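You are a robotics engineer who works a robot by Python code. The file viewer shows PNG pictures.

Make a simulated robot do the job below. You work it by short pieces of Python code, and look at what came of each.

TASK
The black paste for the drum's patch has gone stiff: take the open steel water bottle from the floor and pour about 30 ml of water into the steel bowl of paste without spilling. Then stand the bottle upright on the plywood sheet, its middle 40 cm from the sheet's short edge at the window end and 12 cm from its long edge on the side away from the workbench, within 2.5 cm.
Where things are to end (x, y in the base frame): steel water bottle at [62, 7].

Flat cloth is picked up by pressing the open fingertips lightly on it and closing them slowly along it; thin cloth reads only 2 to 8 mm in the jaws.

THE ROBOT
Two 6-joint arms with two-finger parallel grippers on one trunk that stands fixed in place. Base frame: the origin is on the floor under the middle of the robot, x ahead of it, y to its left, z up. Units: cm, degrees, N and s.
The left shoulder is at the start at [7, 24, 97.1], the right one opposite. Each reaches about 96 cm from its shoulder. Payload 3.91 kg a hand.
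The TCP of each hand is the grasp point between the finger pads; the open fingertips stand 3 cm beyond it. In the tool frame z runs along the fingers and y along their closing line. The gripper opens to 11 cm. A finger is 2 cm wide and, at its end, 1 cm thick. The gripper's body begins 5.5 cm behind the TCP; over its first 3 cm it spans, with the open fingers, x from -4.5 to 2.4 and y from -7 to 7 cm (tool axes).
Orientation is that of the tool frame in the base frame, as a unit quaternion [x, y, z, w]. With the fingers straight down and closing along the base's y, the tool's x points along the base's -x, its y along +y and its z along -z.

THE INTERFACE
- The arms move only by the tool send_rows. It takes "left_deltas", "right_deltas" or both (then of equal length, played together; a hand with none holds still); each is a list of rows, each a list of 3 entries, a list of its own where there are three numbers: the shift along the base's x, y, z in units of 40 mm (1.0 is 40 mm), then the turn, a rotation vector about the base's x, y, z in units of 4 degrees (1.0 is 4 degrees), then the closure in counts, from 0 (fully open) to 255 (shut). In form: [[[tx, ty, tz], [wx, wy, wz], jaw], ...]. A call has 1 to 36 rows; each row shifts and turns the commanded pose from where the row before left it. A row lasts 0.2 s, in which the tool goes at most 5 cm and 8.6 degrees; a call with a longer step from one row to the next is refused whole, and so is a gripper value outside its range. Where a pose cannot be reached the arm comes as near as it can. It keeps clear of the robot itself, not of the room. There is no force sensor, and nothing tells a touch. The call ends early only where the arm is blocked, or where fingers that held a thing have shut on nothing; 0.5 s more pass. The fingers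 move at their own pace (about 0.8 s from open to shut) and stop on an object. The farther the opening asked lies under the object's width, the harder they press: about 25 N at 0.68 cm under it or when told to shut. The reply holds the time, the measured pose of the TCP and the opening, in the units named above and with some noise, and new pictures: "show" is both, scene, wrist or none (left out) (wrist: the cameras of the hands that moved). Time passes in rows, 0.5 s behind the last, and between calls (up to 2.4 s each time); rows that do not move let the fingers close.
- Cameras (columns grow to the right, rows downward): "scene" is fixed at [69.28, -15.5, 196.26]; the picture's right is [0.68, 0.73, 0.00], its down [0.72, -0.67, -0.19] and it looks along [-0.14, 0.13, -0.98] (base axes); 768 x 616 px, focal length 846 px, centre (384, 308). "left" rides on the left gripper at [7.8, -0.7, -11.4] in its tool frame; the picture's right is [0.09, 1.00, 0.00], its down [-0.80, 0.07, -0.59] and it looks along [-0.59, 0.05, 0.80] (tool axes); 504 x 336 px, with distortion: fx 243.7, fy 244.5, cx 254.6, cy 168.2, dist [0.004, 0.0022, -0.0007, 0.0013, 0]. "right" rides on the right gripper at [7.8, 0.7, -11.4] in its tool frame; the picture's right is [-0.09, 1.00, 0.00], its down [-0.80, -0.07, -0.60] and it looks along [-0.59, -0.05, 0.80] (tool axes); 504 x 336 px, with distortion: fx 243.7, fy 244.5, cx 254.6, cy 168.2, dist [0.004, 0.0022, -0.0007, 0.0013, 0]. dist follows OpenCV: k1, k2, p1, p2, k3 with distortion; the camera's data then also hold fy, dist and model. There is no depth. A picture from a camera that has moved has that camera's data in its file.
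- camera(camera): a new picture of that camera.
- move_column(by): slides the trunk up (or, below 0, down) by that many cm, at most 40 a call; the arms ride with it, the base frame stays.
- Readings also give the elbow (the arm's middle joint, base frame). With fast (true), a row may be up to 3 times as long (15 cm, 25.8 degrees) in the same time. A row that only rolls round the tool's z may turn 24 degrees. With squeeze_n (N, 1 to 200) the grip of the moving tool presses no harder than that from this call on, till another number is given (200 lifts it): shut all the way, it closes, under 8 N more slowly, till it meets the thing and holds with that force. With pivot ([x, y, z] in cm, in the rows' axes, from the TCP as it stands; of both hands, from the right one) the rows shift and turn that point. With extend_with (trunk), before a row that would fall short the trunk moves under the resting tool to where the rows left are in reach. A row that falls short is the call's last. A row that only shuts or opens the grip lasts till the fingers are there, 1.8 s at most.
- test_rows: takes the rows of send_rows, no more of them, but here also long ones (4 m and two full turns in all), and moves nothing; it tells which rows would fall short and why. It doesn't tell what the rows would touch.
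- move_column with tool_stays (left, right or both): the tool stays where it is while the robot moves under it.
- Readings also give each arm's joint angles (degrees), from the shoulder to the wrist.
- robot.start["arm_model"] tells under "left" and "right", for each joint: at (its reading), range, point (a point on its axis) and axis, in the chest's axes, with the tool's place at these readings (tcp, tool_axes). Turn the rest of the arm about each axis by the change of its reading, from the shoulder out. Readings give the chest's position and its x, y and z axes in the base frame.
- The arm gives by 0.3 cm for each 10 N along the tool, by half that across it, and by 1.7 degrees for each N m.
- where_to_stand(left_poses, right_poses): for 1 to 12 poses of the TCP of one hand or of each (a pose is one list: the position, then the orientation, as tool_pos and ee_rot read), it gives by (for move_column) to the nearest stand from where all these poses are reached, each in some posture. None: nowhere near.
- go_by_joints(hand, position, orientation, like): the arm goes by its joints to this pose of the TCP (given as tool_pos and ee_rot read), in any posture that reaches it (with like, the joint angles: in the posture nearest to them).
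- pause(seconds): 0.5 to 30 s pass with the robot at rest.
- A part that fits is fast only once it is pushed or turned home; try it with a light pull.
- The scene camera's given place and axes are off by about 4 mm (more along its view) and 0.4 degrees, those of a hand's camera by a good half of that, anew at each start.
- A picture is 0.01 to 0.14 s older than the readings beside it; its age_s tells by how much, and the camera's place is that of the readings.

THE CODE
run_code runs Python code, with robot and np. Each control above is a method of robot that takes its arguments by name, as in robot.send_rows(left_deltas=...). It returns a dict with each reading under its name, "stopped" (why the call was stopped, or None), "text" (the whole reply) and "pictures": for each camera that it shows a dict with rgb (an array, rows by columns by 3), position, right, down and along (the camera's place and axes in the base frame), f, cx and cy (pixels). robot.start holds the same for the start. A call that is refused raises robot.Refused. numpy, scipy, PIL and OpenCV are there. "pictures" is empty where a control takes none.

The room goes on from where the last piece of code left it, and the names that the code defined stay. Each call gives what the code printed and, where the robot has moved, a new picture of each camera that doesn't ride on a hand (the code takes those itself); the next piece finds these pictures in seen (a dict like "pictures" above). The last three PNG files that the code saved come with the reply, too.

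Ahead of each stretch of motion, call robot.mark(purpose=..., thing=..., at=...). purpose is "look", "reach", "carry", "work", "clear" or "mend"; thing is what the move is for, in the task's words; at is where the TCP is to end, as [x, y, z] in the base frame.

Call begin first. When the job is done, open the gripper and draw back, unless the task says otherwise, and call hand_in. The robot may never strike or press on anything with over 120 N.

Request:
begin()

```text
The code runs in /workdir/runs/start0.
time: 0.0
left_tool_pos: [36.06, 22.28, 31.0]
left_ee_rot: [0.001, 1.0, -0.001, -0.001]
left_gripper_width: 11.02
left_joint angles: [-11.9, -2.7, 0.0, 94.6, -2.6, -82.7, -0.2]
left_elbow: [0.54, 22.14, 56.59]
right_tool_pos: [47.96, -13.69, 36.14]
right_ee_rot: [0.0, 1.0, 0.001, -0.001]
right_gripper_width: 11.0
right_joint angles: [4.4, -13.0, 0.0, 85.2, -12.9, -89.7, 1.1]
right_elbow: [11.9, -14.74, 57.48]
trunk travel left (down, up): [-46.6, 47.4]
chest position: [0.03, 0.21, 97.01]
chest axes: [[1.0, -0.0002, -0.0016], [0.0002, 1.0, -0.0003], [0.0016, 0.0003, 1.0]]
at 0 s; pictures: scene
```

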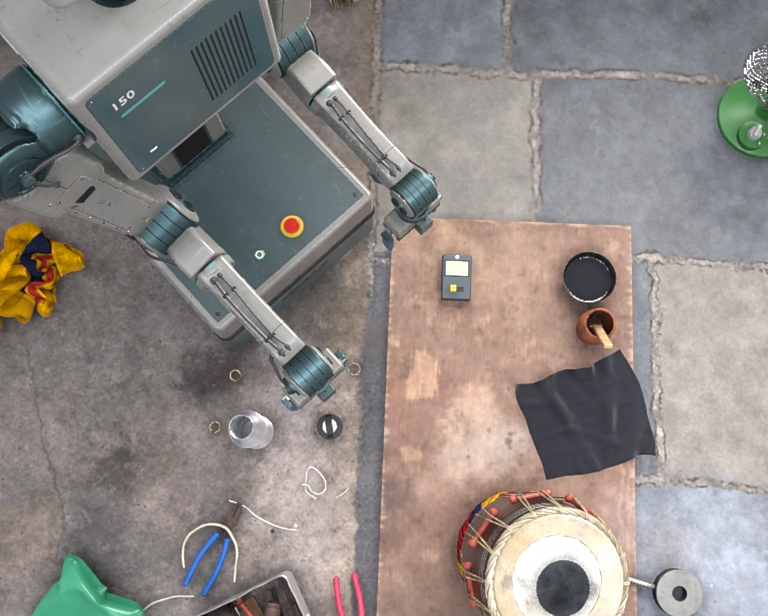

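```python
from PIL import Image
import cv2
s=robot.start
for k,v in s.items():
    if k not in('pictures',): print(k,':',v)
print({k:(v if k!='rgb' else v.shape) for k,v in s['pictures']['scene'].items()})
sc=s['pictures']['scene']
for c in ['left','right']:
    r=robot.camera(camera=c)
    p=r['pictures'][c]
    print({k:(v if k!='rgb' else v.shape) for k,v in p.items()})
    Image.fromarray(p['rgb']).resize((1008,672),Image.LANCZOS).save(c+'0.png')
    globals()[c+'0']=p
Image.fromarray(sc['rgb']).resize((1536,1232),Image.LANCZOS).save('s0.png')
```

```text
stopped : None
text : time: 0.0
left_tool_pos: [36.06, 22.28, 31.0]
left_ee_rot: [0.001, 1.0, -0.001, -0.001]
left_gripper_width: 11.02
left_joint angles: [-11.9, -2.7, 0.0, 94.6, -2.6, -82.7, -0.2]
left_elbow: [0.54, 22.14, 56.59]
right_tool_pos: [47.96, -13.69, 36.14]
right_ee_rot: [0.0, 1.0, 0.001, -0.001]
right_gripper_width: 11.0
right_joint angles: [4.4, -13.0, 0.0, 85.2, -12.9, -89.7, 1.1]
right_elbow: [11.9, -14.74, 57.48]
trunk travel left (down, up): [-46.6, 47.4]
chest position: [0.03, 0.21, 97.01]
chest axes: [[1.0, -0.0002, -0.0016], [0.0002, 1.0, -0.0003], [0.0016, 0.0003, 1.0]]
time : 0.0
left_tool_pos : [36.06, 22.28, 31.0]
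left_ee_rot : [0.001, 1.0, -0.001, -0.001]
left_gripper_width : 11.02
left_joint angles : [-11.9, -2.7, 0.0, 94.6, -2.6, -82.7, -0.2]
left_elbow : [0.54, 22.14, 56.59]
right_tool_pos : [47.96, -13.69, 36.14]
right_ee_rot : [0.0, 1.0, 0.001, -0.001]
right_gripper_width : 11.0
right_joint angles : [4.4, -13.0, 0.0, 85.2, -12.9, -89.7, 1.1]
right_elbow : [11.9, -14.74, 57.48]
trunk travel left (down, up) : [-46.6, 47.4]
chest position : [0.03, 0.21, 97.01]
chest axes : [[1.0, -0.0002, -0.0016], [0.0002, 1.0, -0.0003], [0.0016, 0.0003, 1.0]]
arm_model : {'left': {'at': [-11.87, -2.65, 0.0, 94.6, -2.61, -82.68, -0.23], 'range': [[-66.0, 170.0], [-23.0, 147.0], [0.0, 0.0], [2.0, 144.0], [-164.0, 164.0], [-115.0, 115.0], [-172.0, 172.0]], 'point': [[6.84, 16.55, 0.09], [6.84, 23.97, 0.09], [4.33, 23.4, -11.94], [0.44, 22.08, -40.42], [11.62, 22.04, -43.84], [35.91, 22.13, -46.9], [35.92, 22.13, -52.4]], 'axis': [[0.0, -1.0, -0.0003], [0.979, 0.0001, -0.2041], [0.0, 0.0, 0.0], [0.0094, -0.9989, 0.045], [-0.9921, -0.0037, 0.1251], [0.0038, -1.0, -0.0002], [-0.0023, -0.0002, 1.0]], 'slides': [False, False, False, False, False, False, False], 'tcp': [35.95, 22.13, -65.9], 'tool_axes': [[-1.0, 0.0003, -0.0023], [0.0003, 1.0, 0.0002], [0.0023, 0.0002, -1.0]]}, 'right': {'at': [4.36, -12.99, 0.0, 85.22, -12.95, -89.67, 1.1], 'range': [[-66.0, 170.0], [-23.0, 147.0], [0.0, 0.0], [2.0, 144.0], [-164.0, 164.0], [-115.0, 115.0], [-172.0, 172.0]], 'point': [[6.84, -16.61, 0.07], [6.84, -24.03, 0.07], [7.77, -21.26, -11.88], [11.94, -14.8, -39.6], [23.44, -14.13, -41.59], [47.91, -13.68, -41.68], [47.93, -13.67, -47.18]], 'axis': [[0.0, -1.0, -0.0003], [-0.997, 0.0, -0.0777], [0.0, 0.0, 0.0], [0.0175, -0.9743, -0.2245], [0.9998, 0.0187, -0.0036], [0.0187, -0.9998, -0.0004], [0.0023, 0.0005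, -1.0]], 'slides': [False, False, False, False, False, False, False], 'tcp': [47.96, -13.67, -60.68], 'tool_axes': [[-1.0, 0.0004, -0.0023], [0.0004, 1.0, 0.0005], [0.0023, 0.0005, -1.0]]}}
{'position': array([ 69.28, -15.5 , 196.26]), 'right': array([0.6783, 0.7348, 0.    ]), 'down': array([ 0.7216, -0.666 , -0.1891]), 'along': array([-0.1389,  0.1282, -0.982 ]), 'f': 846.2, 'cx': 384.0, 'cy': 308.0, 'age_s': 0.089, 'rgb': (616, 768, 3)}
{'position': array([28.2 , 21.4 , 42.38]), 'right': array([-0.0858,  0.9964, -0.0017]), 'down': array([0.8014, 0.0701, 0.594 ]), 'along': array([ 0.5919,  0.0496, -0.8044]), 'f': 243.7, 'cx': 254.6, 'cy': 168.2, 'fy': 244.5, 'dist': array([ 0.004 ,  0.0022, -0.0007,  0.0013,  0.    ]), 'model': 'radial', 'age_s': 0.039, 'rgb': (336, 504, 3)}
{'position': array([ 40.39, -13.13,  47.61]), 'right': array([ 0.088 ,  0.9962, -0.0019]), 'down': array([ 0.802 , -0.0697,  0.5933]), 'along': array([ 0.5908, -0.0536, -0.805 ]), 'f': 243.7, 'cx': 254.6, 'cy': 168.2, 'fy': 244.5, 'dist': array([ 0.004 ,  0.0022, -0.0007,  0.0013,  0.    ]), 'model': 'radial', 'age_s': 0.043, 'rgb': (336, 504, 3)}
at 0 s; pictures: left0.png, right0.png, s0.png
```

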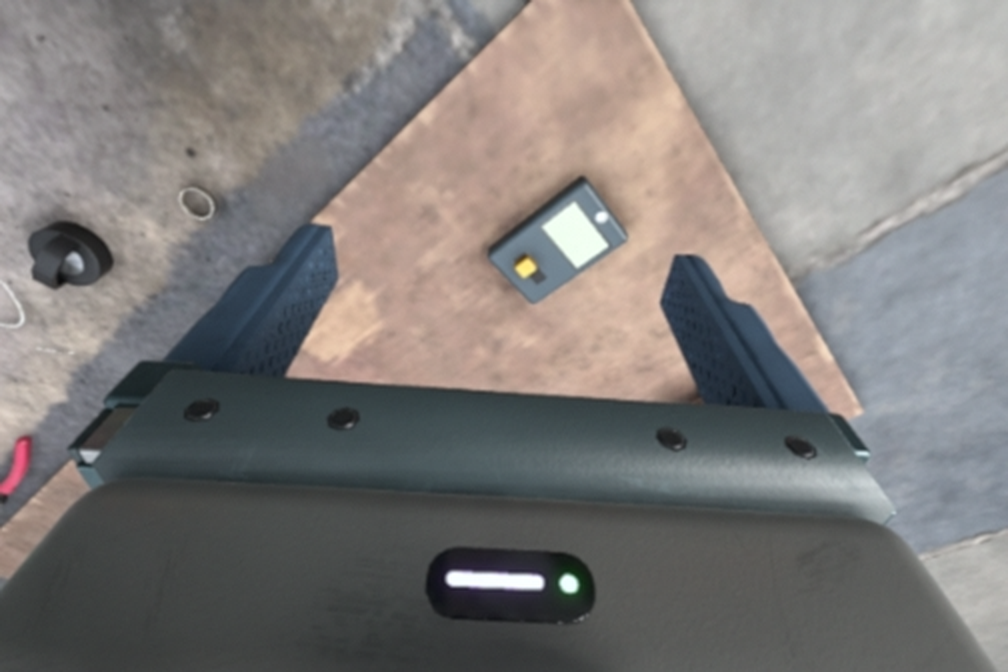

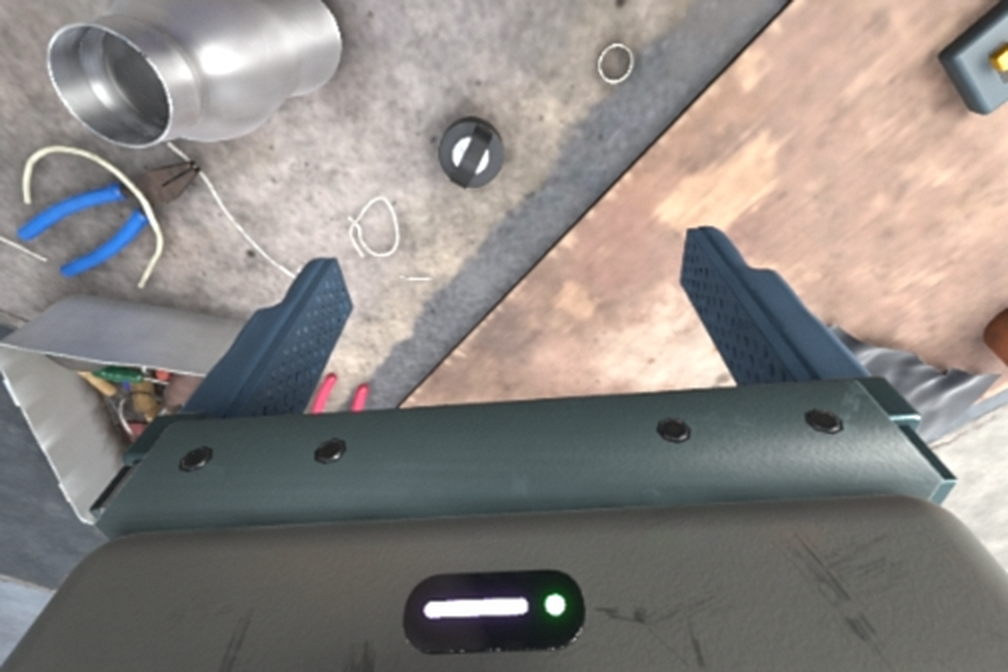

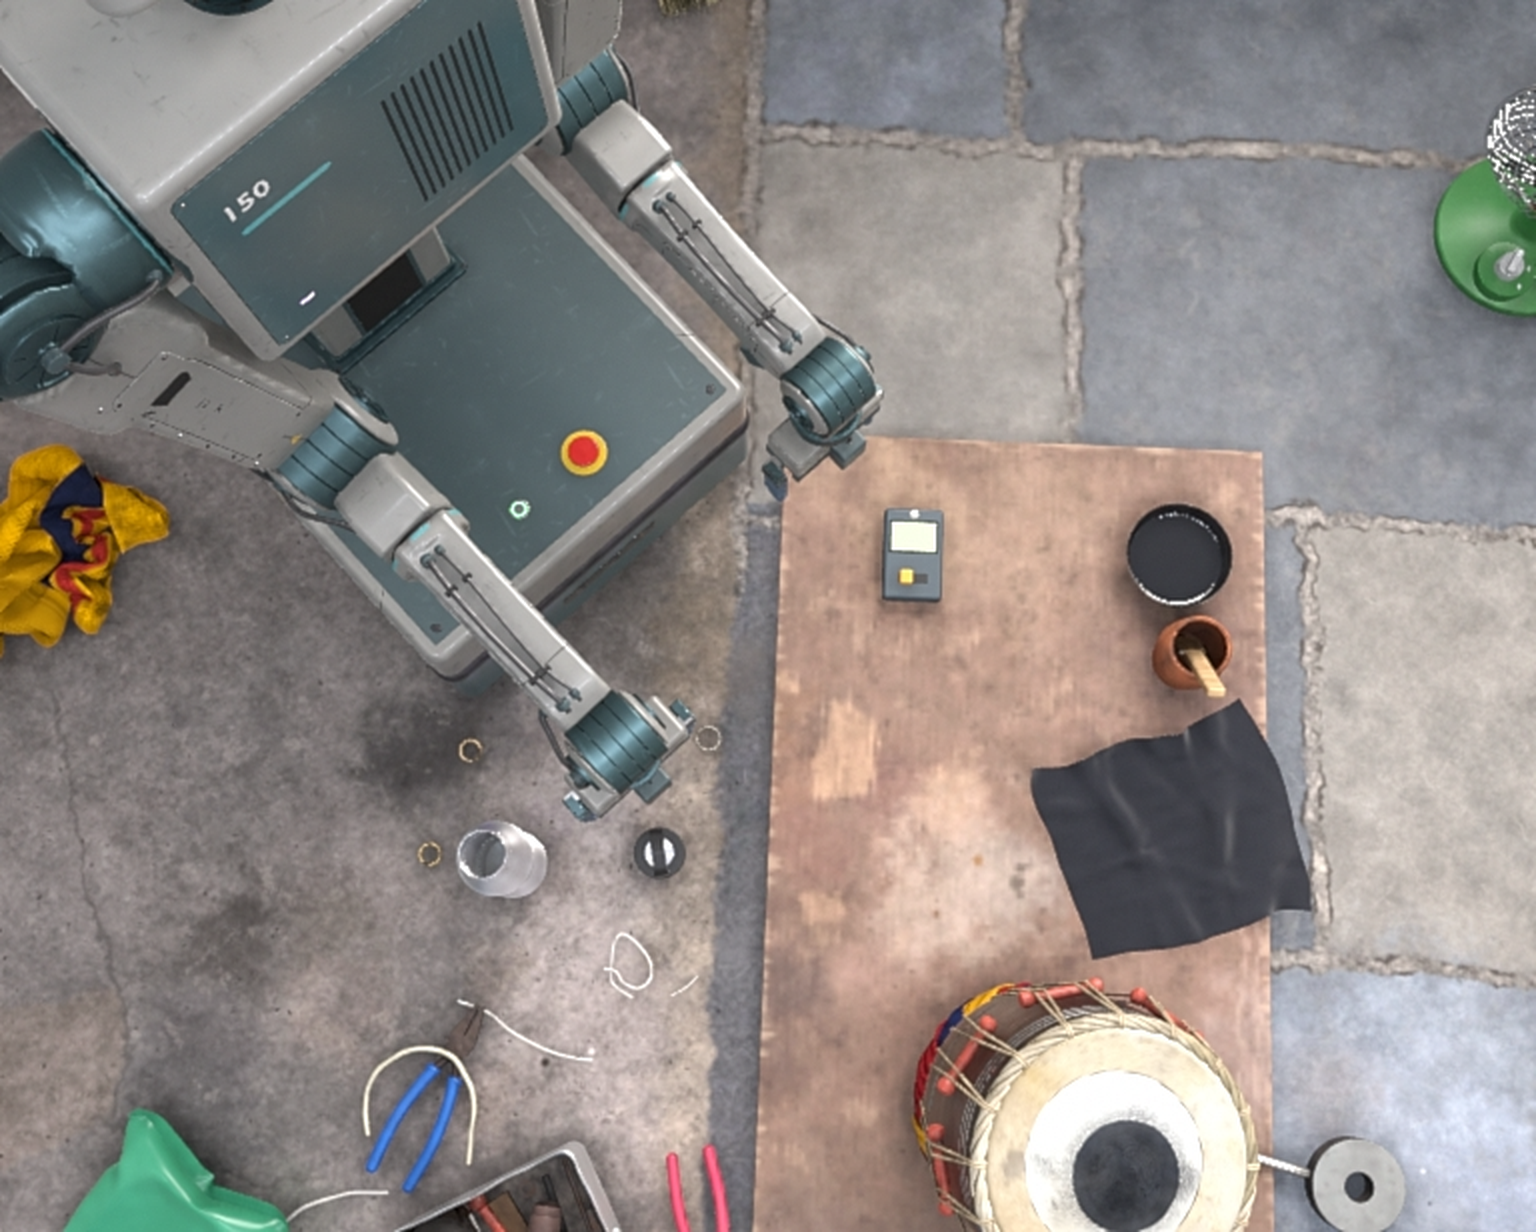

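```python
def ray(p,u,v):
    fy=p.get('fy',p['f'])
    x=(u-p['cx'])/p['f']; y=(v-p['cy'])/fy
    if 'dist' in p:
        K=np.array([[p['f'],0,p['cx']],[0,fy,p['cy']],[0,0,1]])
        x,y=cv2.undistortPoints(np.array([[[u,v]]],float),K,np.array(p['dist']))[0,0]
    d=p['along']+x*p['right']+y*p['down']
    return np.array(p['position']),d/np.linalg.norm(d)
def onz(p,u,v,z):
    o,d=ray(p,u,v); return o+d*(z-o[2])/d[2]
def proj(p,P):
    P=np.atleast_2d(np.array(P,float))-p['position']
    X=np.c_[P@p['right'],P@p['down'],P@p['along']]
    fy=p.get('fy',p['f'])
    K=np.array([[p['f'],0,p['cx']],[0,fy,p['cy']],[0,0,1]])
    d=np.array(p.get('dist',np.zeros(5)),float)
    return cv2.projectPoints(X,np.zeros(3),np.zeros(3),K,d)[0][:,0]
def tri(obs):
    A=np.zeros((3,3));b=np.zeros(3)
    for p,u,v in obs:
        o,d=ray(p,u,v);M=np.eye(3)-np.outer(d,d);A+=M;b+=M@o
    X=np.linalg.solve(A,b)
    return X,[np.linalg.norm(np.cross(X-ray(*ob)[0],ray(*ob)[1])) for ob in obs]
def crop(p,x0,y0,x1,y1,k,name):
    Image.fromarray(p['rgb'][y0:y1,x0:x1]).resize(((x1-x0)*k,(y1-y0)*k),Image.BICUBIC).save(name)
crop(sc,200,390,300,470,10,'a.png')
crop(sc,545,235,645,365,8,'b.png')
crop(right0,0,0,200,120,6,'c.png')
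for n,(u,v) in dict(bowl=(589,277),pot=(596,326),c1=(631,226),c2=(395,217),e=(378,600),e2=(636,500),bottle=(252,431),cap=(329,426),meter=(456,278),drum=(566,587)).items():
    print(n,onz(sc,u,v,0).round(1),onz(sc,u,v,5).round(1))
print(proj(sc,[[62,7,1]]))
```

```text
bowl [69.1 51.   0. ] [69.1 49.3  5. ]
pot [78.5 43.8  0. ] [78.3 42.3  5. ]
c1 [67.1 67.4 -0. ] [67.1 65.3  5. ]
c2 [26.9 27.2  0. ] [28.  26.1  5. ]
e [ 89.  -35.5   0. ] [ 88.5 -35.    5. ]
e2 [112.7  22.    0. ] [111.6  21.1   5. ]
bottle [ 42.1 -31.7   0. ] [ 42.8 -31.3   5. ]
cap [ 53.2 -17.9   0. ] [ 53.7 -17.9   5. ]
meter [47.8 27.6  0. ] [48.3 26.5  5. ]
drum [115.3  -3.    0. ] [114.1  -3.3   5. ]
[[434.15138999 380.16892086]]
at 0 s; pictures: a.png, b.png, c.png
```

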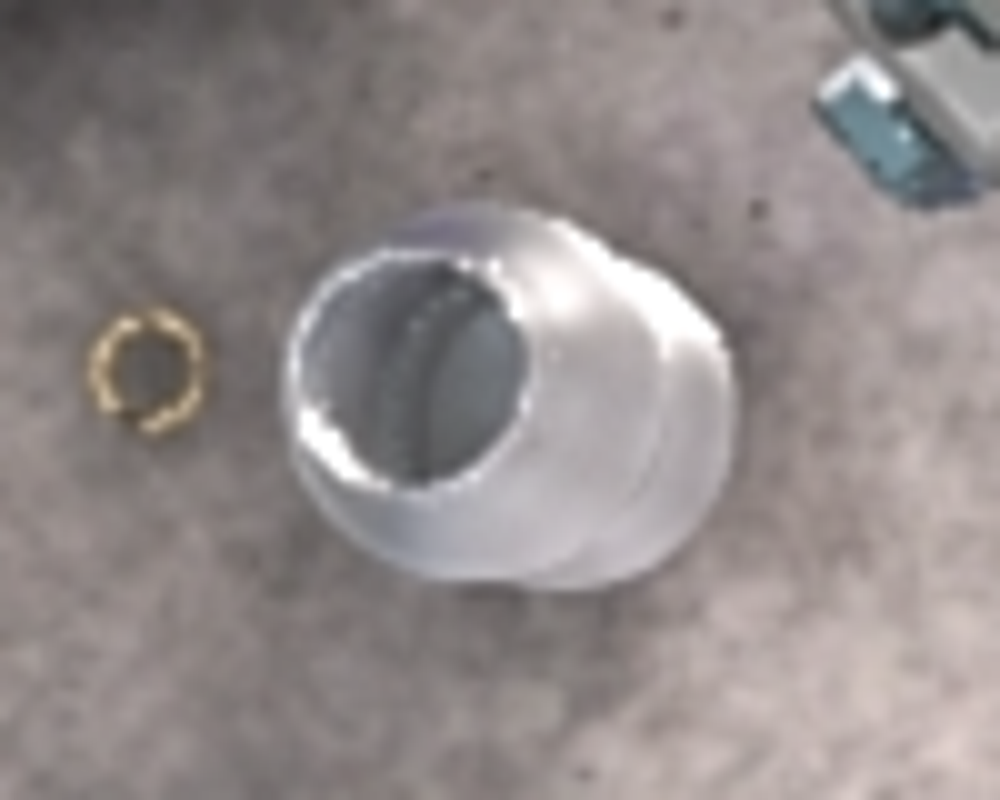

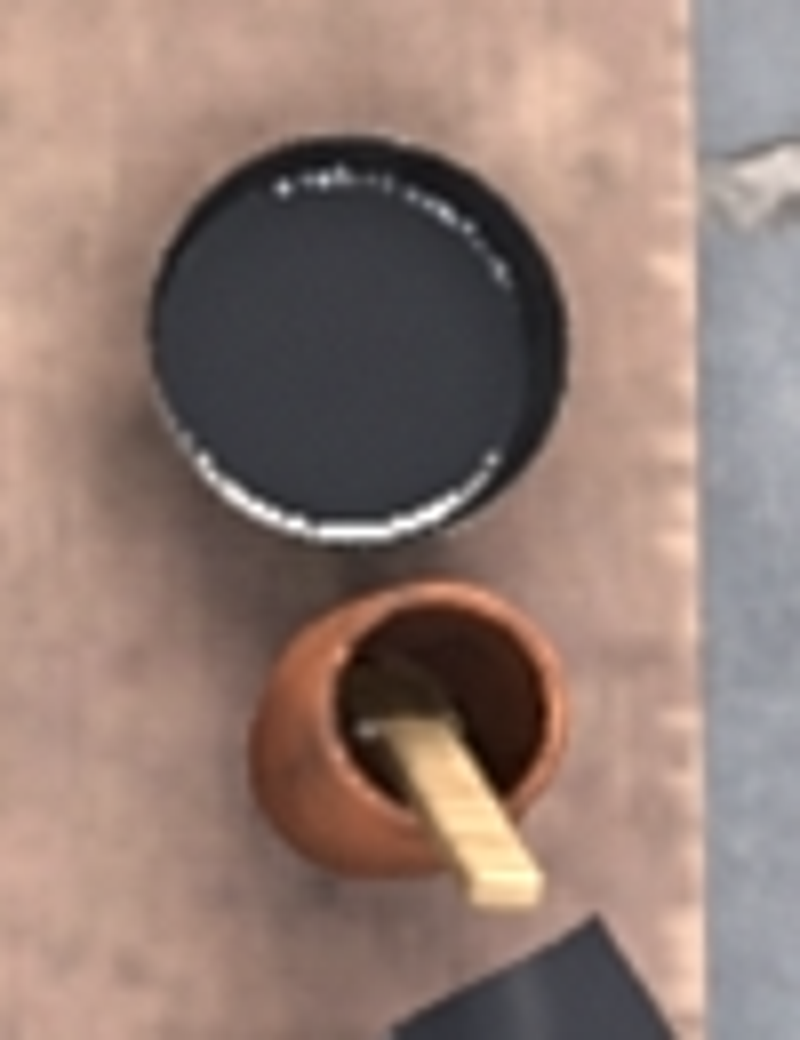

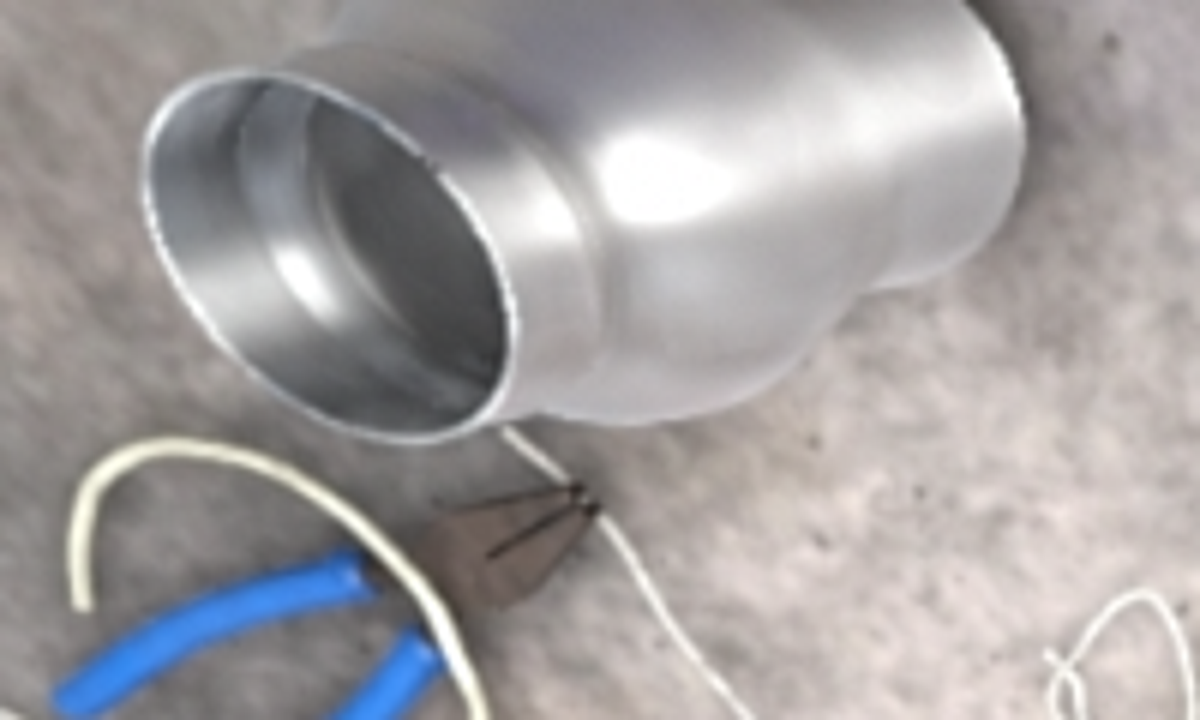

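```python
from scipy.optimize import least_squares
from scipy.spatial.transform import Rotation as Rot, Slerp
rimR=np.array([(147,170),(165,105),(240,72),(320,88),(430,160),(490,250),(513,330),(495,405),(420,441),(330,420),(230,355),(170,265)])/6
rimS=np.array([(293,370),(320,295),(400,252),(490,272),(530,360),(500,450),(410,490),(325,445)])/10+[200,390]
def res(x):
    r=[]
    for p,pts in((right0,rimR),(sc,rimS)):
        for u,v in pts:
            q=onz(p,u,v,x[2]); r.append(np.hypot(q[0]-x[0],q[1]-x[1])-x[3])
    return r
f=least_squares(res,[43,-31,24,2.5]);print(f.x,np.round(f.fun,2))
# circle-only fit in right camera for differing heights
for z in [22,24,26,28]:
    for nm,p,pts in(('R',right0,rimR),('S',sc,rimS)):
        Q=np.array([onz(p,u,v,z) for u,v in pts])
        g=least_squares(lambda x:np.hypot(Q[:,0]-x[0],Q[:,1]-x[1])-x[2],[43,-31,2.5]);print(z,nm,g.x.round(2))
baseR=np.array([(965,0),(1005,55),(1026,130),(1010,195),(965,255),(900,285)])/6
Q=np.array([onz(right0,u,v,0.4) for u,v in baseR]);print(Q.round(1))
g=least_squares(lambda x:np.hypot(Q[:,0]-x[0],Q[:,1]-x[1])-x[2],[43,-31,2.5]);print(g.x.round(2))
baseS=np.array([(640,265),(700,310),(738,410),(715,505),(650,570),(570,590)])/10+[200,390]
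Q=np.array([onz(sc,u,v,0.4) for u,v in baseS]);print(Q.round(1))
g=least_squares(lambda x:np.hypot(Q[:,0]-x[0],Q[:,1]-x[1])-x[2],[43,-31,2.5]);print(g.x.round(2))
# cross check on ring & meter
print(tri([(sc,354.2,369),(right0,307.8,31.6),(left0,98.5,101.8)]))
print(onz(sc,354.2,369,.2),onz(right0,307.8,31.6,.2),onz(left0,98.5,101.8,.2))
print(tri([(sc,453,288),(right0,501,30),(left0,262.7,133.3)]))
```

```text
[ 43.07295009 -30.82042115  24.02173049   2.40362005] [ 0.13  0.2   0.18  0.13  0.07 -0.08 -0.14 -0.17 -0.17 -0.14  0.04  0.06
 -0.21 -0.25 -0.2   0.09  0.19  0.29  0.17 -0.17]
22 R [ 43.11 -32.4    2.61]
22 S [ 43.03 -30.91   2.43]
24 R [ 42.9 -30.9   2.4]
24 S [ 43.33 -30.73   2.4 ]
26 R [ 42.68 -29.39   2.2 ]
26 S [ 43.63 -30.55   2.37]
28 R [ 42.47 -27.89   1.99]
28 S [ 43.93 -30.38   2.34]
[[ 40.7 -28.3   0.4]
 [ 42.  -27.6   0.4]
 [ 43.7 -27.5   0.4]
 [ 45.2 -28.4   0.4]
 [ 46.6 -30.2   0.4]
 [ 47.2 -32.4   0.4]]
[ 42.78 -31.93   4.33]
[[ 41.5 -27.5   0.4]
 [ 43.2 -27.1   0.4]
 [ 45.5 -28.    0.4]
 [ 46.8 -29.8   0.4]
 [ 46.9 -31.8   0.4]
 [ 46.  -33.5   0.4]]
[ 43.14 -30.95   3.84]
(array([47.19914603, -4.87868052,  0.34757814]), [np.float64(0.29079334042313754), np.float64(0.13465392848667396), np.float64(0.3352993821611402)])
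[47.46729976 -4.80463982  0.2       ] [47.21119476 -4.71631646  0.2       ] [46.99836771 -5.17521218  0.2       ]
(array([49.30000383, 24.73173964,  3.32521045]), [np.float64(0.11511687171282388), np.float64(0.19075159388824037), np.float64(0.25647914847336367)])
at 0 s; pictures: none, as the robot has not moved
```

```python
sil=np.array([(500,423),(540,415),(580,421),(630,424),(690,414),(750,390),(800,355),(835,320),(860,292),(900,285),(965,255),(1010,195),(1026,130),(1005,55),(965,0),(280,62),(325,42),(345,0)])/6
C=np.array([42.9,-30.9])
silS=np.array([(283,400),(300,490),(350,545),(420,578),(490,582),(570,590),(650,570),(715,505),(738,410),(700,310),(640,265),(570,220),(480,202),(400,225)])/10+[200,390]
CS=np.array([43.33,-30.73])
for z in np.arange(0,24.1,1):
    d=[np.linalg.norm(onz(right0,u,v,z)[:2]-C) for u,v in sil]
    e=[np.linalg.norm(onz(sc,u,v,z)[:2]-CS) for u,v in silS]
    print(z,round(min(d),2),np.argmin(d),'|',round(min(d[:13]),2),'|',round(min(e),2),np.argmin(e))
im=cv2.resize(right0['rgb'][0:120,0:200],None,fx=6,fy=6,interpolation=cv2.INTER_CUBIC)
th=np.linspace(0,2*np.pi,90)
for z,r in [(24,2.4),(22,2.4),(21,2.6),(17,3.9),(12,3.9),(9,3.5),(0.5,3.5)]:
    for u,v in proj(right0,np.c_[C[0]+r*np.cos(th),C[1]+r*np.sin(th),z+0*th]): cv2.circle(im,(int(u*6),int(v*6)),1,(255,0,0),-1)
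Image.fromarray(im).save('c.png')
g=right0['rgb'][0:90,10:190].astype(float).mean(2)
g=cv2.resize(g,None,fx=7,fy=7,interpolation=cv2.INTER_CUBIC)
g=cv2.createCLAHE(4,(4,4)).apply(np.clip(g,0,255).astype(np.uint8));Image.fromarray(g).save('d.png')
# average scene
acc=np.mean([robot.camera(camera='scene')['pictures']['scene']['rgb'].astype(float) for i in range(6)],0)
g=cv2.resize(acc[405:455,222:280],None,fx=16,fy=16,interpolation=cv2.INTER_CUBIC)
Image.fromarray(np.clip((g-50)*2,0,255).astype(np.uint8)).save('a.png')
```

```text
0.0 3.31 11 | 3.31 | 3.48 8
1.0 3.47 11 | 3.47 | 3.61 8
2.0 3.67 11 | 3.67 | 3.71 9
3.0 3.73 10 | 3.73 | 3.72 10
4.0 3.78 9 | 3.78 | 3.73 10
5.0 3.65 9 | 3.65 | 3.74 10
6.0 3.57 8 | 3.57 | 3.76 10
7.0 3.42 8 | 3.42 | 3.78 10
8.0 3.32 8 | 3.32 | 3.81 10
9.0 3.28 8 | 3.28 | 3.85 10
10.0 3.31 8 | 3.31 | 3.89 10
11.0 3.4 8 | 3.4 | 3.94 10
12.0 3.55 7 | 3.55 | 3.96 4
13.0 3.64 7 | 3.64 | 3.98 4
14.0 3.77 6 | 3.77 | 3.98 11
15.0 3.83 6 | 3.83 | 3.96 13
16.0 3.86 5 | 3.86 | 3.82 13
17.0 3.83 4 | 3.83 | 3.69 13
18.0 3.71 3 | 3.71 | 3.56 13
19.0 3.34 16 | 3.42 | 3.43 13
20.0 2.97 16 | 3.06 | 3.31 13
21.0 2.72 16 | 2.79 | 3.2 13
22.0 2.57 15 | 2.65 | 3.03 0
23.0 2.47 15 | 2.53 | 2.86 0
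24.0 2.57 15 | 2.6 | 2.69 0
at 0 s; pictures: c.png, d.png, a.png
```

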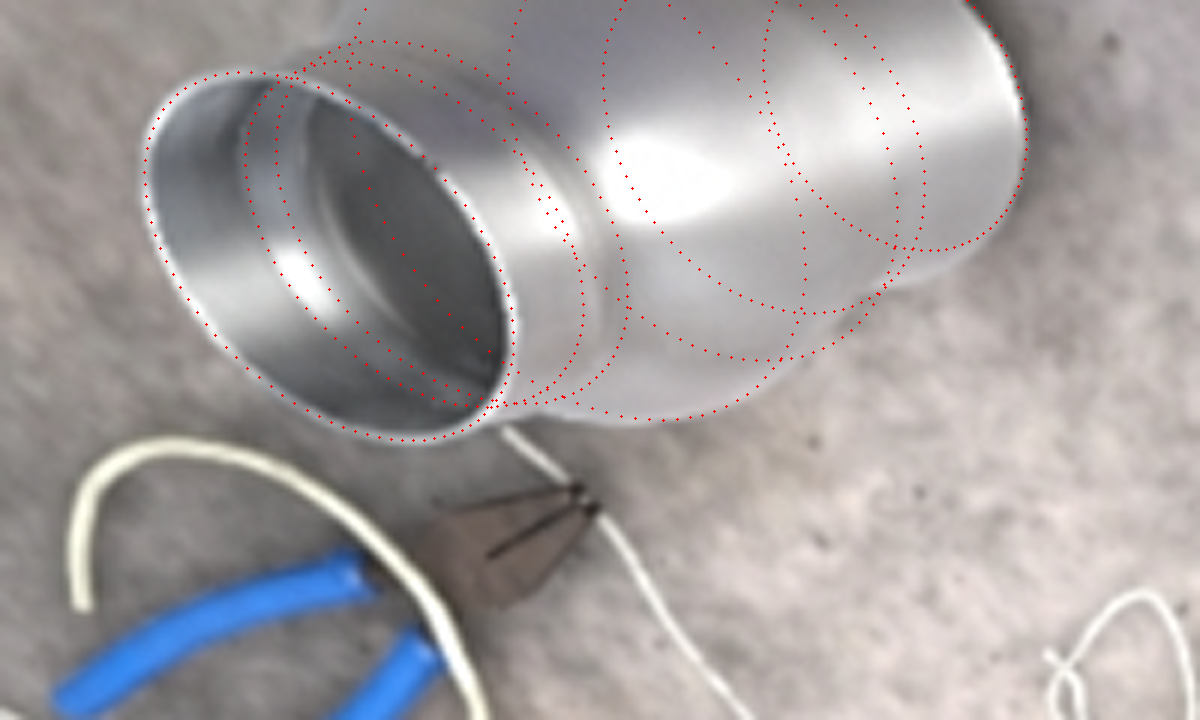

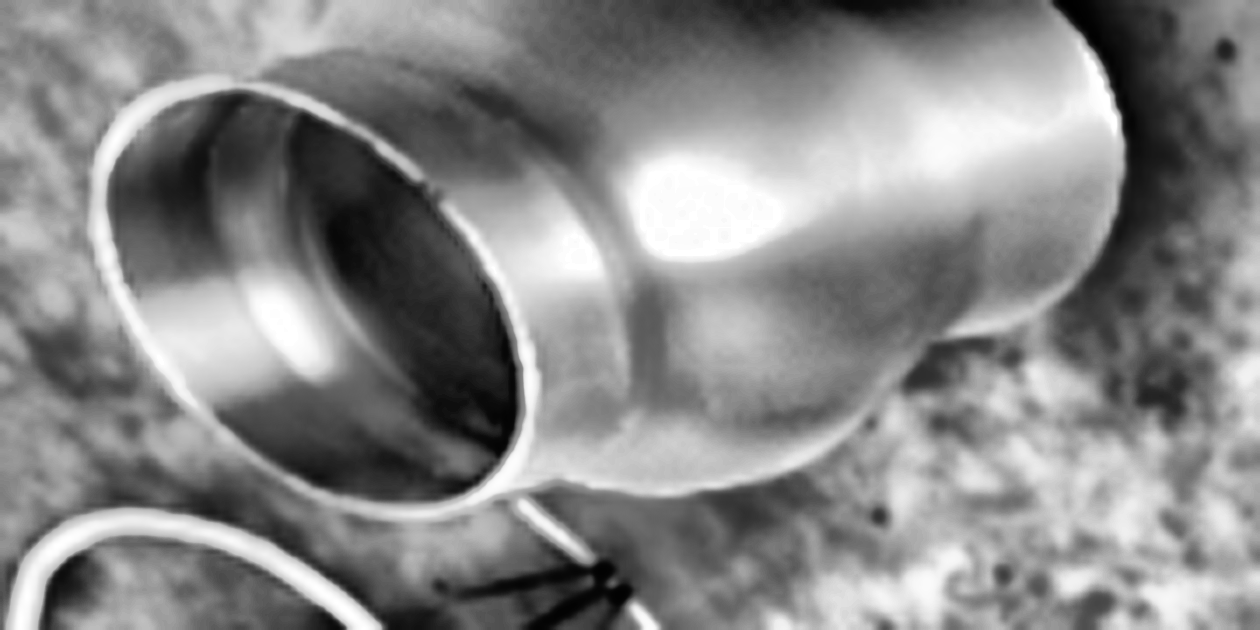

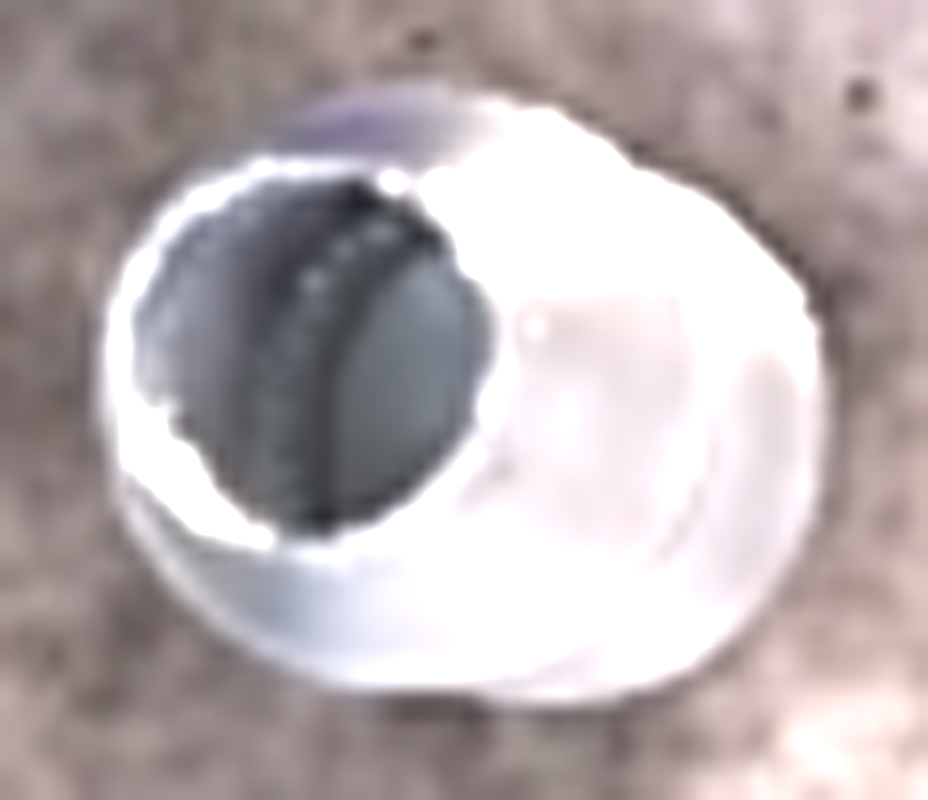

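```python
AM=s['arm_model']
def fk(h,q,chest=(0.03,0.21,97.01),pts=False):
    m=AM[h];R=np.eye(3);t=np.zeros(3);P=[]
    for i in range(7):
        a=np.array(m['axis'][i]);p=np.array(m['point'][i])
        P.append(R@p+t+chest)
        if np.linalg.norm(a)<.5: continue
        Ri=Rot.from_rotvec(a/np.linalg.norm(a)*np.radians(q[i]-m['at'][i])).as_matrix()
        t=R@(p-Ri@p)+t;R=R@Ri
    pos=R@np.array(m['tcp'])+t+chest;Rt=R@np.array(m['tool_axes']).T
    return (pos,Rt,np.array(P)) if pts else (pos,Rt)
IDX=[0,1,3,4,5,6]
def ik(h,pos,R,cz=97.01,q0=None):
    m=AM[h];rg=np.array(m['range'])[IDX]
    q0=np.array(m['at'] if q0 is None else q0,float)
    def full(x):
        q=np.zeros(7);q[IDX]=x;return q
    def r(x):
        p,Rt=fk(h,full(x),(0.03,0.21,cz))
        return np.r_[p-pos,Rot.from_matrix(Rt@R.T).as_rotvec()*30]
    f=least_squares(r,np.clip(q0[IDX],rg[:,0]+.01,rg[:,1]-.01),bounds=(rg[:,0],rg[:,1]))
    return full(f.x),np.linalg.norm(f.fun)
def Rz(a): return Rot.from_euler('z',a,degrees=True).as_matrix()
def Ry(a): return Rot.from_euler('y',a,degrees=True).as_matrix()
def Rx(a): return Rot.from_euler('x',a,degrees=True).as_matrix()
DOWN=np.diag([-1.,1,-1])
SIDE=np.array([[0,0,1],[0,-1,0],[1,0,0.]]).T   # x up, y -> -y, z -> +x
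def side(yaw,pitch=0,tilt=0): return Rz(yaw)@Rx(tilt)@Ry(pitch)@SIDE
def quat(R): return Rot.from_matrix(R).as_quat().tolist()
for z in [10,15,20,25,30,35]: print(z,onz(sc,373,200,z).round(1),onz(sc,224,339,z).round(1))
print('fan',onz(sc,720,118,0).round(1),onz(sc,745,75,30).round(1))
print('L bottle',robot.where_to_stand(left_poses=[[43.1,-30.9,16]+quat(side(-80))])['text'])
print('R bowl',robot.where_to_stand(right_poses=[[62,43,12]+quat(side(70,0,80))])['text'])
print('L bowl',robot.where_to_stand(left_poses=[[69,58,12]+quat(side(0,0,80)),[62,7,17]+quat(side(-20))])['text'])
for cz in [97,80,70,65,60,55]:
    for nm,p,R in [('pour0',[69,58,12],side(0,0,80)),('pour20',[66,57,12],side(20,0,80)),('pour35',[64,56,12],side(35,0,80)),('place',[62,7,17],side(-15)),('hand',[50,-8,cz-55],side(-55))]:
        for q0 in ([20,0,0,60,0,30,170],[20,0,0,60,0,30,-170],[20,0,0,60,150,-30,0],[20,0,0,60,-150,-30,0]):
            q,e=ik('left',np.array(p),R,cz,q0)
            if e<.1: print(cz,nm,q.round(0),round(e,2))
```

```text
10 [22.6 24.1 10. ] [ 23.9 -22.1  10. ]
15 [23.9 23.  15. ] [ 25.2 -21.9  15. ]
20 [25.2 22.  20. ] [ 26.4 -21.8  20. ]
25 [26.4 20.9 25. ] [ 27.6 -21.6  25. ]
30 [27.7 19.8 30. ] [ 28.8 -21.4  30. ]
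35 [28.9 18.8 35. ] [ 30.  -21.2  35. ]
fan [ 62.7 103.5   0. ] [60.7 96.3 30. ]
L bottle by: None
R bowl by: None
L bowl by: None
97 hand [  -3.  -17.    0.   69.  -89.   52. -120.] 0.0
97 hand [ -3. -17.   0.  69.  91. -52.  60.] 0.0
97 hand [  -3.  -17.    0.   69.  -89.   52. -120.] 0.0
80 place [ 12. -10.   0.  38. 160. -39.   6.] 0.0
80 hand [  -3.  -17.    0.   69.  -89.   52. -120.] 0.0
80 hand [ -3. -17.   0.  69.  91. -52.  60.] 0.0
80 hand [  -3.  -17.    0.   69.  -89.   52. -120.] 0.0
70 pour20 [ 22.  21.   0.  26.  18.  38. 105.] 0.0
70 pour20 [  22.   21.    0.   26. -162.  -38.  -75.] 0.0
70 pour20 [  22.   21.    0.   26. -162.  -38.  -75.] 0.0
70 pour35 [18. 17.  0. 36. 51. 38. 74.] 0.0
70 pour35 [  18.   17.    0.   36. -129.  -38. -106.] 0.0
70 pour35 [18. 17.  0. 36. 51. 38. 74.] 0.0
70 pour35 [  18.   17.    0.   36. -129.  -38. -106.] 0.0
70 place [   2.  -13.    0.   69.  -43.   21. -152.] 0.0
70 place [  2. -13.   0.  69. 137. -21.  28.] 0.0
70 hand [  -3.  -17.    0.   69.  -89.   52. -120.] 0.0
70 hand [ -3. -17.   0.  69.  91. -52.  60.] 0.0
70 hand [  -3.  -17.    0.   69.  -89.   52. -120.] 0.0
65 pour0 [ 27.  27.   0.  23. -17.  44. 137.] 0.0
65 pour0 [ 27.  27.   0.  23. 163. -44. -43.] 0.0
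65 pour20 [14. 23.  0. 47. 31. 25. 94.] 0.0
65 pour20 [  14.   23.    0.   47. -149.  -25.  -86.] 0.0
65 pour20 [  14.   23.    0.   47. -149.  -25.  -86.] 0.0
65 pour35 [12. 19.  0. 54. 68. 32. 57.] 0.0
65 pour35 [  12.   19.    0.   54. -112.  -32. -123.] 0.0
65 pour35 [12. 19.  0. 54. 68. 32. 57.] 0.0
65 pour35 [  12.   19.    0.   54. -112.  -32. -123.] 0.0
65 place [  -0.  -14.    0.   80.  -65.   16. -130.] 0.0
65 place [ -0. -14.   0.  80. 115. -16.  50.] 0.0
65 place [  -0.  -14.    0.   80.  -65.   16. -130.] 0.0
65 hand [  -3.  -17.    0.   69.  -89.   52. -120.] 0.0
65 hand [ -3. -17.   0.  69.  91. -52.  60.] 0.0
65 hand [  -3.  -17.    0.   69.  -89.   52. -120.] 0.0
60 pour0 [ 18.  30.   0.  44. -18.  31. 144.] 0.0
60 pour0 [ 18.  30.   0.  44. 162. -31. -36.] 0.0
60 pour20 [10. 26.  0. 60. 50. 18. 78.] 0.0
60 pour20 [  10.   26.    0.   60. -130.  -18. -102.] 0.0
60 pour20 [10. 26.  0. 60. 50. 18. 78.] 0.0
60 pour20 [  10.   26.    0.   60. -130.  -18. -102.] 0.0
60 pour35 [ 8. 21.  0. 66. 85. 29. 40.] 0.0
60 pour35 [   8.   21.    0.   66.  -95.  -29. -140.] 0.0
60 pour35 [ 8. 21.  0. 66. 85. 29. 40.] 0.0
60 pour35 [   8.   21.    0.   66.  -95.  -29. -140.] 0.0
60 place [  -2.  -16.    0.   89.  -96.   15. -101.] 0.0
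60 place [ -2. -16.   0.  89.  84. -15.  79.] 0.0
60 place [  -2.  -16.    0.   89.  -96.   15. -101.] 0.0
60 hand [  -3.  -17.    0.   69.  -89.   52. -120.] 0.0
60 hand [ -3. -17.   0.  69.  91. -52.  60.] 0.0
60 hand [  -3.  -17.    0.   69.  -89.   52. -120.] 0.0
55 pour0 [ 14.  33.   0.  57. -21.  22. 151.] 0.0
55 pour0 [ 14.  33.   0.  57. 159. -22. -29.] 0.0
55 pour20 [ 7. 29.  0. 71. 78. 14. 52.] 0.0
55 pour20 [   7.   29.    0.   71. -102.  -14. -128.] 0.0
55 pour20 [ 7. 29.  0. 71. 78. 14. 52.] 0.0
55 pour20 [   7.   29.    0.   71. -102.  -14. -128.] 0.0
55 pour35 [  6.  24.   0.  75. 102.  30.  24.] 0.0
55 pour35 [   6.   24.    0.   75.  -78.  -30. -156.] 0.0
55 pour35 [  6.  24.   0.  75. 102.  30.  24.] 0.0
55 pour35 [   6.   24.    0.   75.  -78.  -30. -156.] 0.0
55 place [  -2.  -18.    0.   97. -122.   18.  -75.] 0.0
55 place [ -2. -18.   0.  97.  58. -18. 105.] 0.0
55 place [  -2.  -18.    0.   97. -122.   18.  -75.] 0.0
55 hand [  -3.  -17.    0.   69.  -89.   52. -120.] 0.0
55 hand [ -3. -17.   0.  69.  91. -52.  60.] 0.0
55 hand [  -3.  -17.    0.   69.  -89.   52. -120.] 0.0
at 0 s; pictures: scene
```

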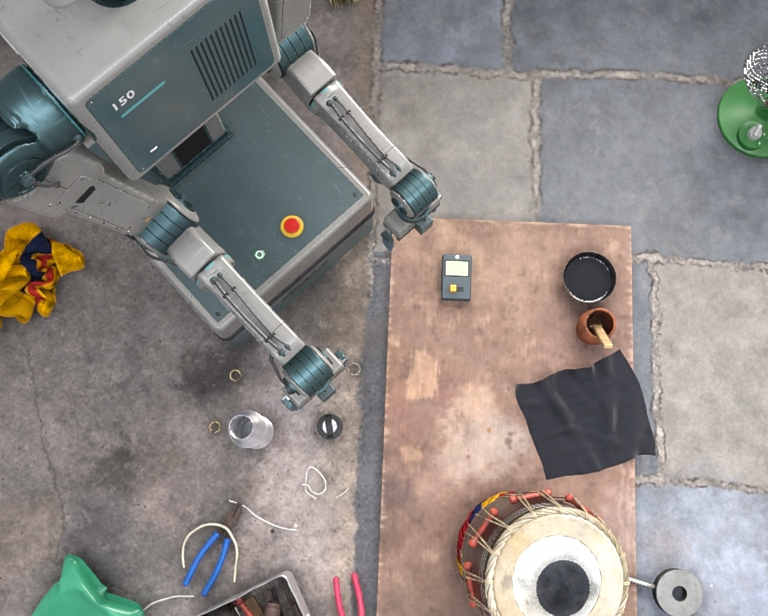

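```python
for nm,p,R in [('pour0',[69,58,12],side(0,0,80)),('pour20',[66,57,12],side(20,0,80)),('pour35',[64,56,12],side(35,0,80)),('up20',[66,57,20],side(20,0,0)),('place',[62,7,17],side(-15)),('place0',[62,7,17],side(0)),('place-30',[62,7,17],side(-30)),('hand',[50,-8,42],side(-55))]:
    print(nm,robot.where_to_stand(left_poses=[list(p)+quat(R)])['text'])
print(robot.where_to_stand(right_poses=[[43.1,-30.9,24.3]+quat(DOWN)])['text'])
rimB=np.array([(150,330),(185,215),(260,153),(350,135),(450,160),(530,228),(568,340),(540,450),(460,522),(355,547),(250,518),(175,440)])/8+[545,235]
for z in [4,5,6,7]:
    Q=np.array([onz(sc,u,v,z) for u,v in rimB])
    g=least_squares(lambda x:np.hypot(Q[:,0]-x[0],Q[:,1]-x[1])-x[2],[69,49,5]);print(z,g.x.round(2),g.fun.round(2))
g=cv2.resize(acc[245:310,555:622],None,fx=15,fy=15,interpolation=cv2.INTER_CUBIC)
Image.fromarray(np.clip(g*2.2,0,255).astype(np.uint8)).save('b.png')
accS0=acc.copy()
# plywood height
print(tri([(sc,417,352),(right0,378,65.5),(left0,172,140)]))
# sheet edge seen from both cameras
for z in [0,.6,1.2,1.8]:
    a,b=onz(sc,391,255,z),onz(sc,378.5,600,z);n=np.cross(b-a,[0,0,1]);n/=np.linalg.norm(n)
    c,d=onz(sc,440,219,z),onz(sc,631,226,z);m=np.cross(d-c,[0,0,1]);m/=np.linalg.norm(m)
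    print(z,[round((onz(right0,u,v,z)-a)@n,2) for u,v in [(396,0.5),(200,204)]],[round((onz(left0,u,v,z)-c)@m,2) for u,v in [(315.5,0),(430,206)]],'target',round((np.array([62,7,z])-a)@n,2),round((np.array([62,7,z])-c)@m,2))
```

```text
pour0 by: -40.0
pour20 by: -40.0
pour35 by: -40.0
up20 by: -40.0
place by: None
place0 by: None
place-30 by: None
hand by: None
by: -10.0
4 [69.26 49.72  6.15] [-0.12 -0.02  0.03  0.    0.01  0.04 -0.   -0.03 -0.08  0.01  0.12  0.04]
5 [69.26 49.38  6.12] [-0.12 -0.02  0.03  0.    0.01  0.04 -0.   -0.03 -0.08  0.01  0.12  0.04]
6 [69.26 49.04  6.08] [-0.12 -0.02  0.03  0.    0.01  0.04 -0.   -0.03 -0.08  0.01  0.11  0.04]
7 [69.26 48.7   6.05] [-0.12 -0.02  0.03  0.    0.01  0.04 -0.   -0.03 -0.08  0.01  0.11  0.04]
(array([53.8873885 ,  7.97416756,  0.77135391]), [np.float64(0.8770705362354061), np.float64(0.2052905685948754), np.float64(0.8548467348082955)])
0 [np.float64(0.02), np.float64(-0.18)] [np.float64(-0.65), np.float64(0.04)] target -11.02 39.06
0.6 [np.float64(0.25), np.float64(0.05)] [np.float64(-0.75), np.float64(-0.07)] target -11.02 38.88
1.2 [np.float64(0.48), np.float64(0.29)] [np.float64(-0.86), np.float64(-0.18)] target -11.02 38.69
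1.8 [np.float64(0.72), np.float64(0.52)] [np.float64(-0.96), np.float64(-0.3)] target -11.02 38.51
at 0 s; pictures: scene, b.png
```

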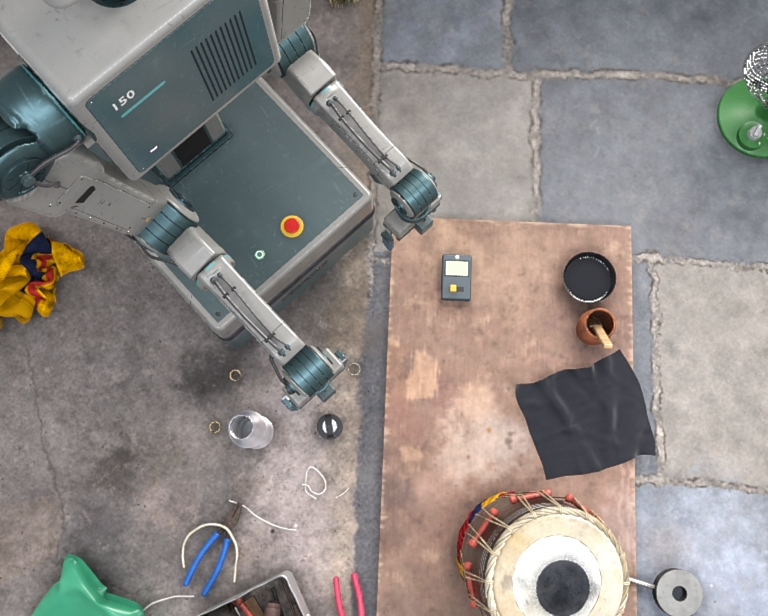

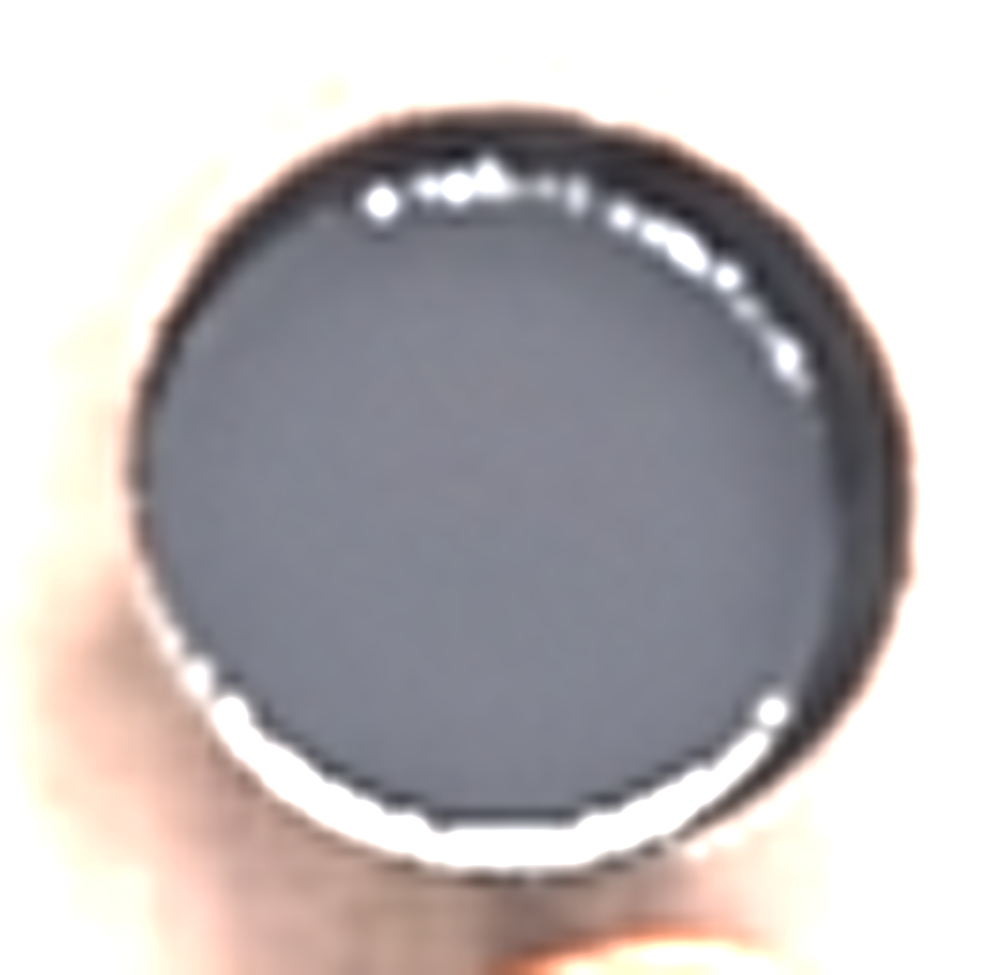

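```python
def longrow(p0,R0,p1,R1,j=0):
    return [((np.array(p1)-p0)/4).tolist(),(np.degrees(Rot.from_matrix(R1@R0.T).as_rotvec())/4).tolist(),j]
pL=np.array(s['left_tool_pos']);RL=Rot.from_quat(s['left_ee_rot']).as_matrix()
for p,R in [([62,7,40],side(-15)),([62,7,50],side(-30)),([62,7,45],side(-50))]:
    print(robot.test_rows(left_deltas=[longrow(pL,RL,p,R)])['text'],'\n')
for yaw in [-70,-55,-45,-30]:
    for pit in [0,15]:
        print(yaw,pit,robot.where_to_stand(left_poses=[[62,7,17]+quat(side(yaw,pit))])['text'],robot.where_to_stand(left_poses=[[62,7,17]+quat(side(yaw,pit)@Rz(180))])['text'])
```

```text
every row is in reach 

every row is in reach 

every row is in reach 

-70 0 by: None by: None
-70 15 by: None by: None
-55 0 by: None by: None
-55 15 by: -20.0 by: -20.0
-45 0 by: None by: None
-45 15 by: -20.0 by: -20.0
-30 0 by: None by: None
-30 15 by: None by: None
at 0 s; pictures: scene
```

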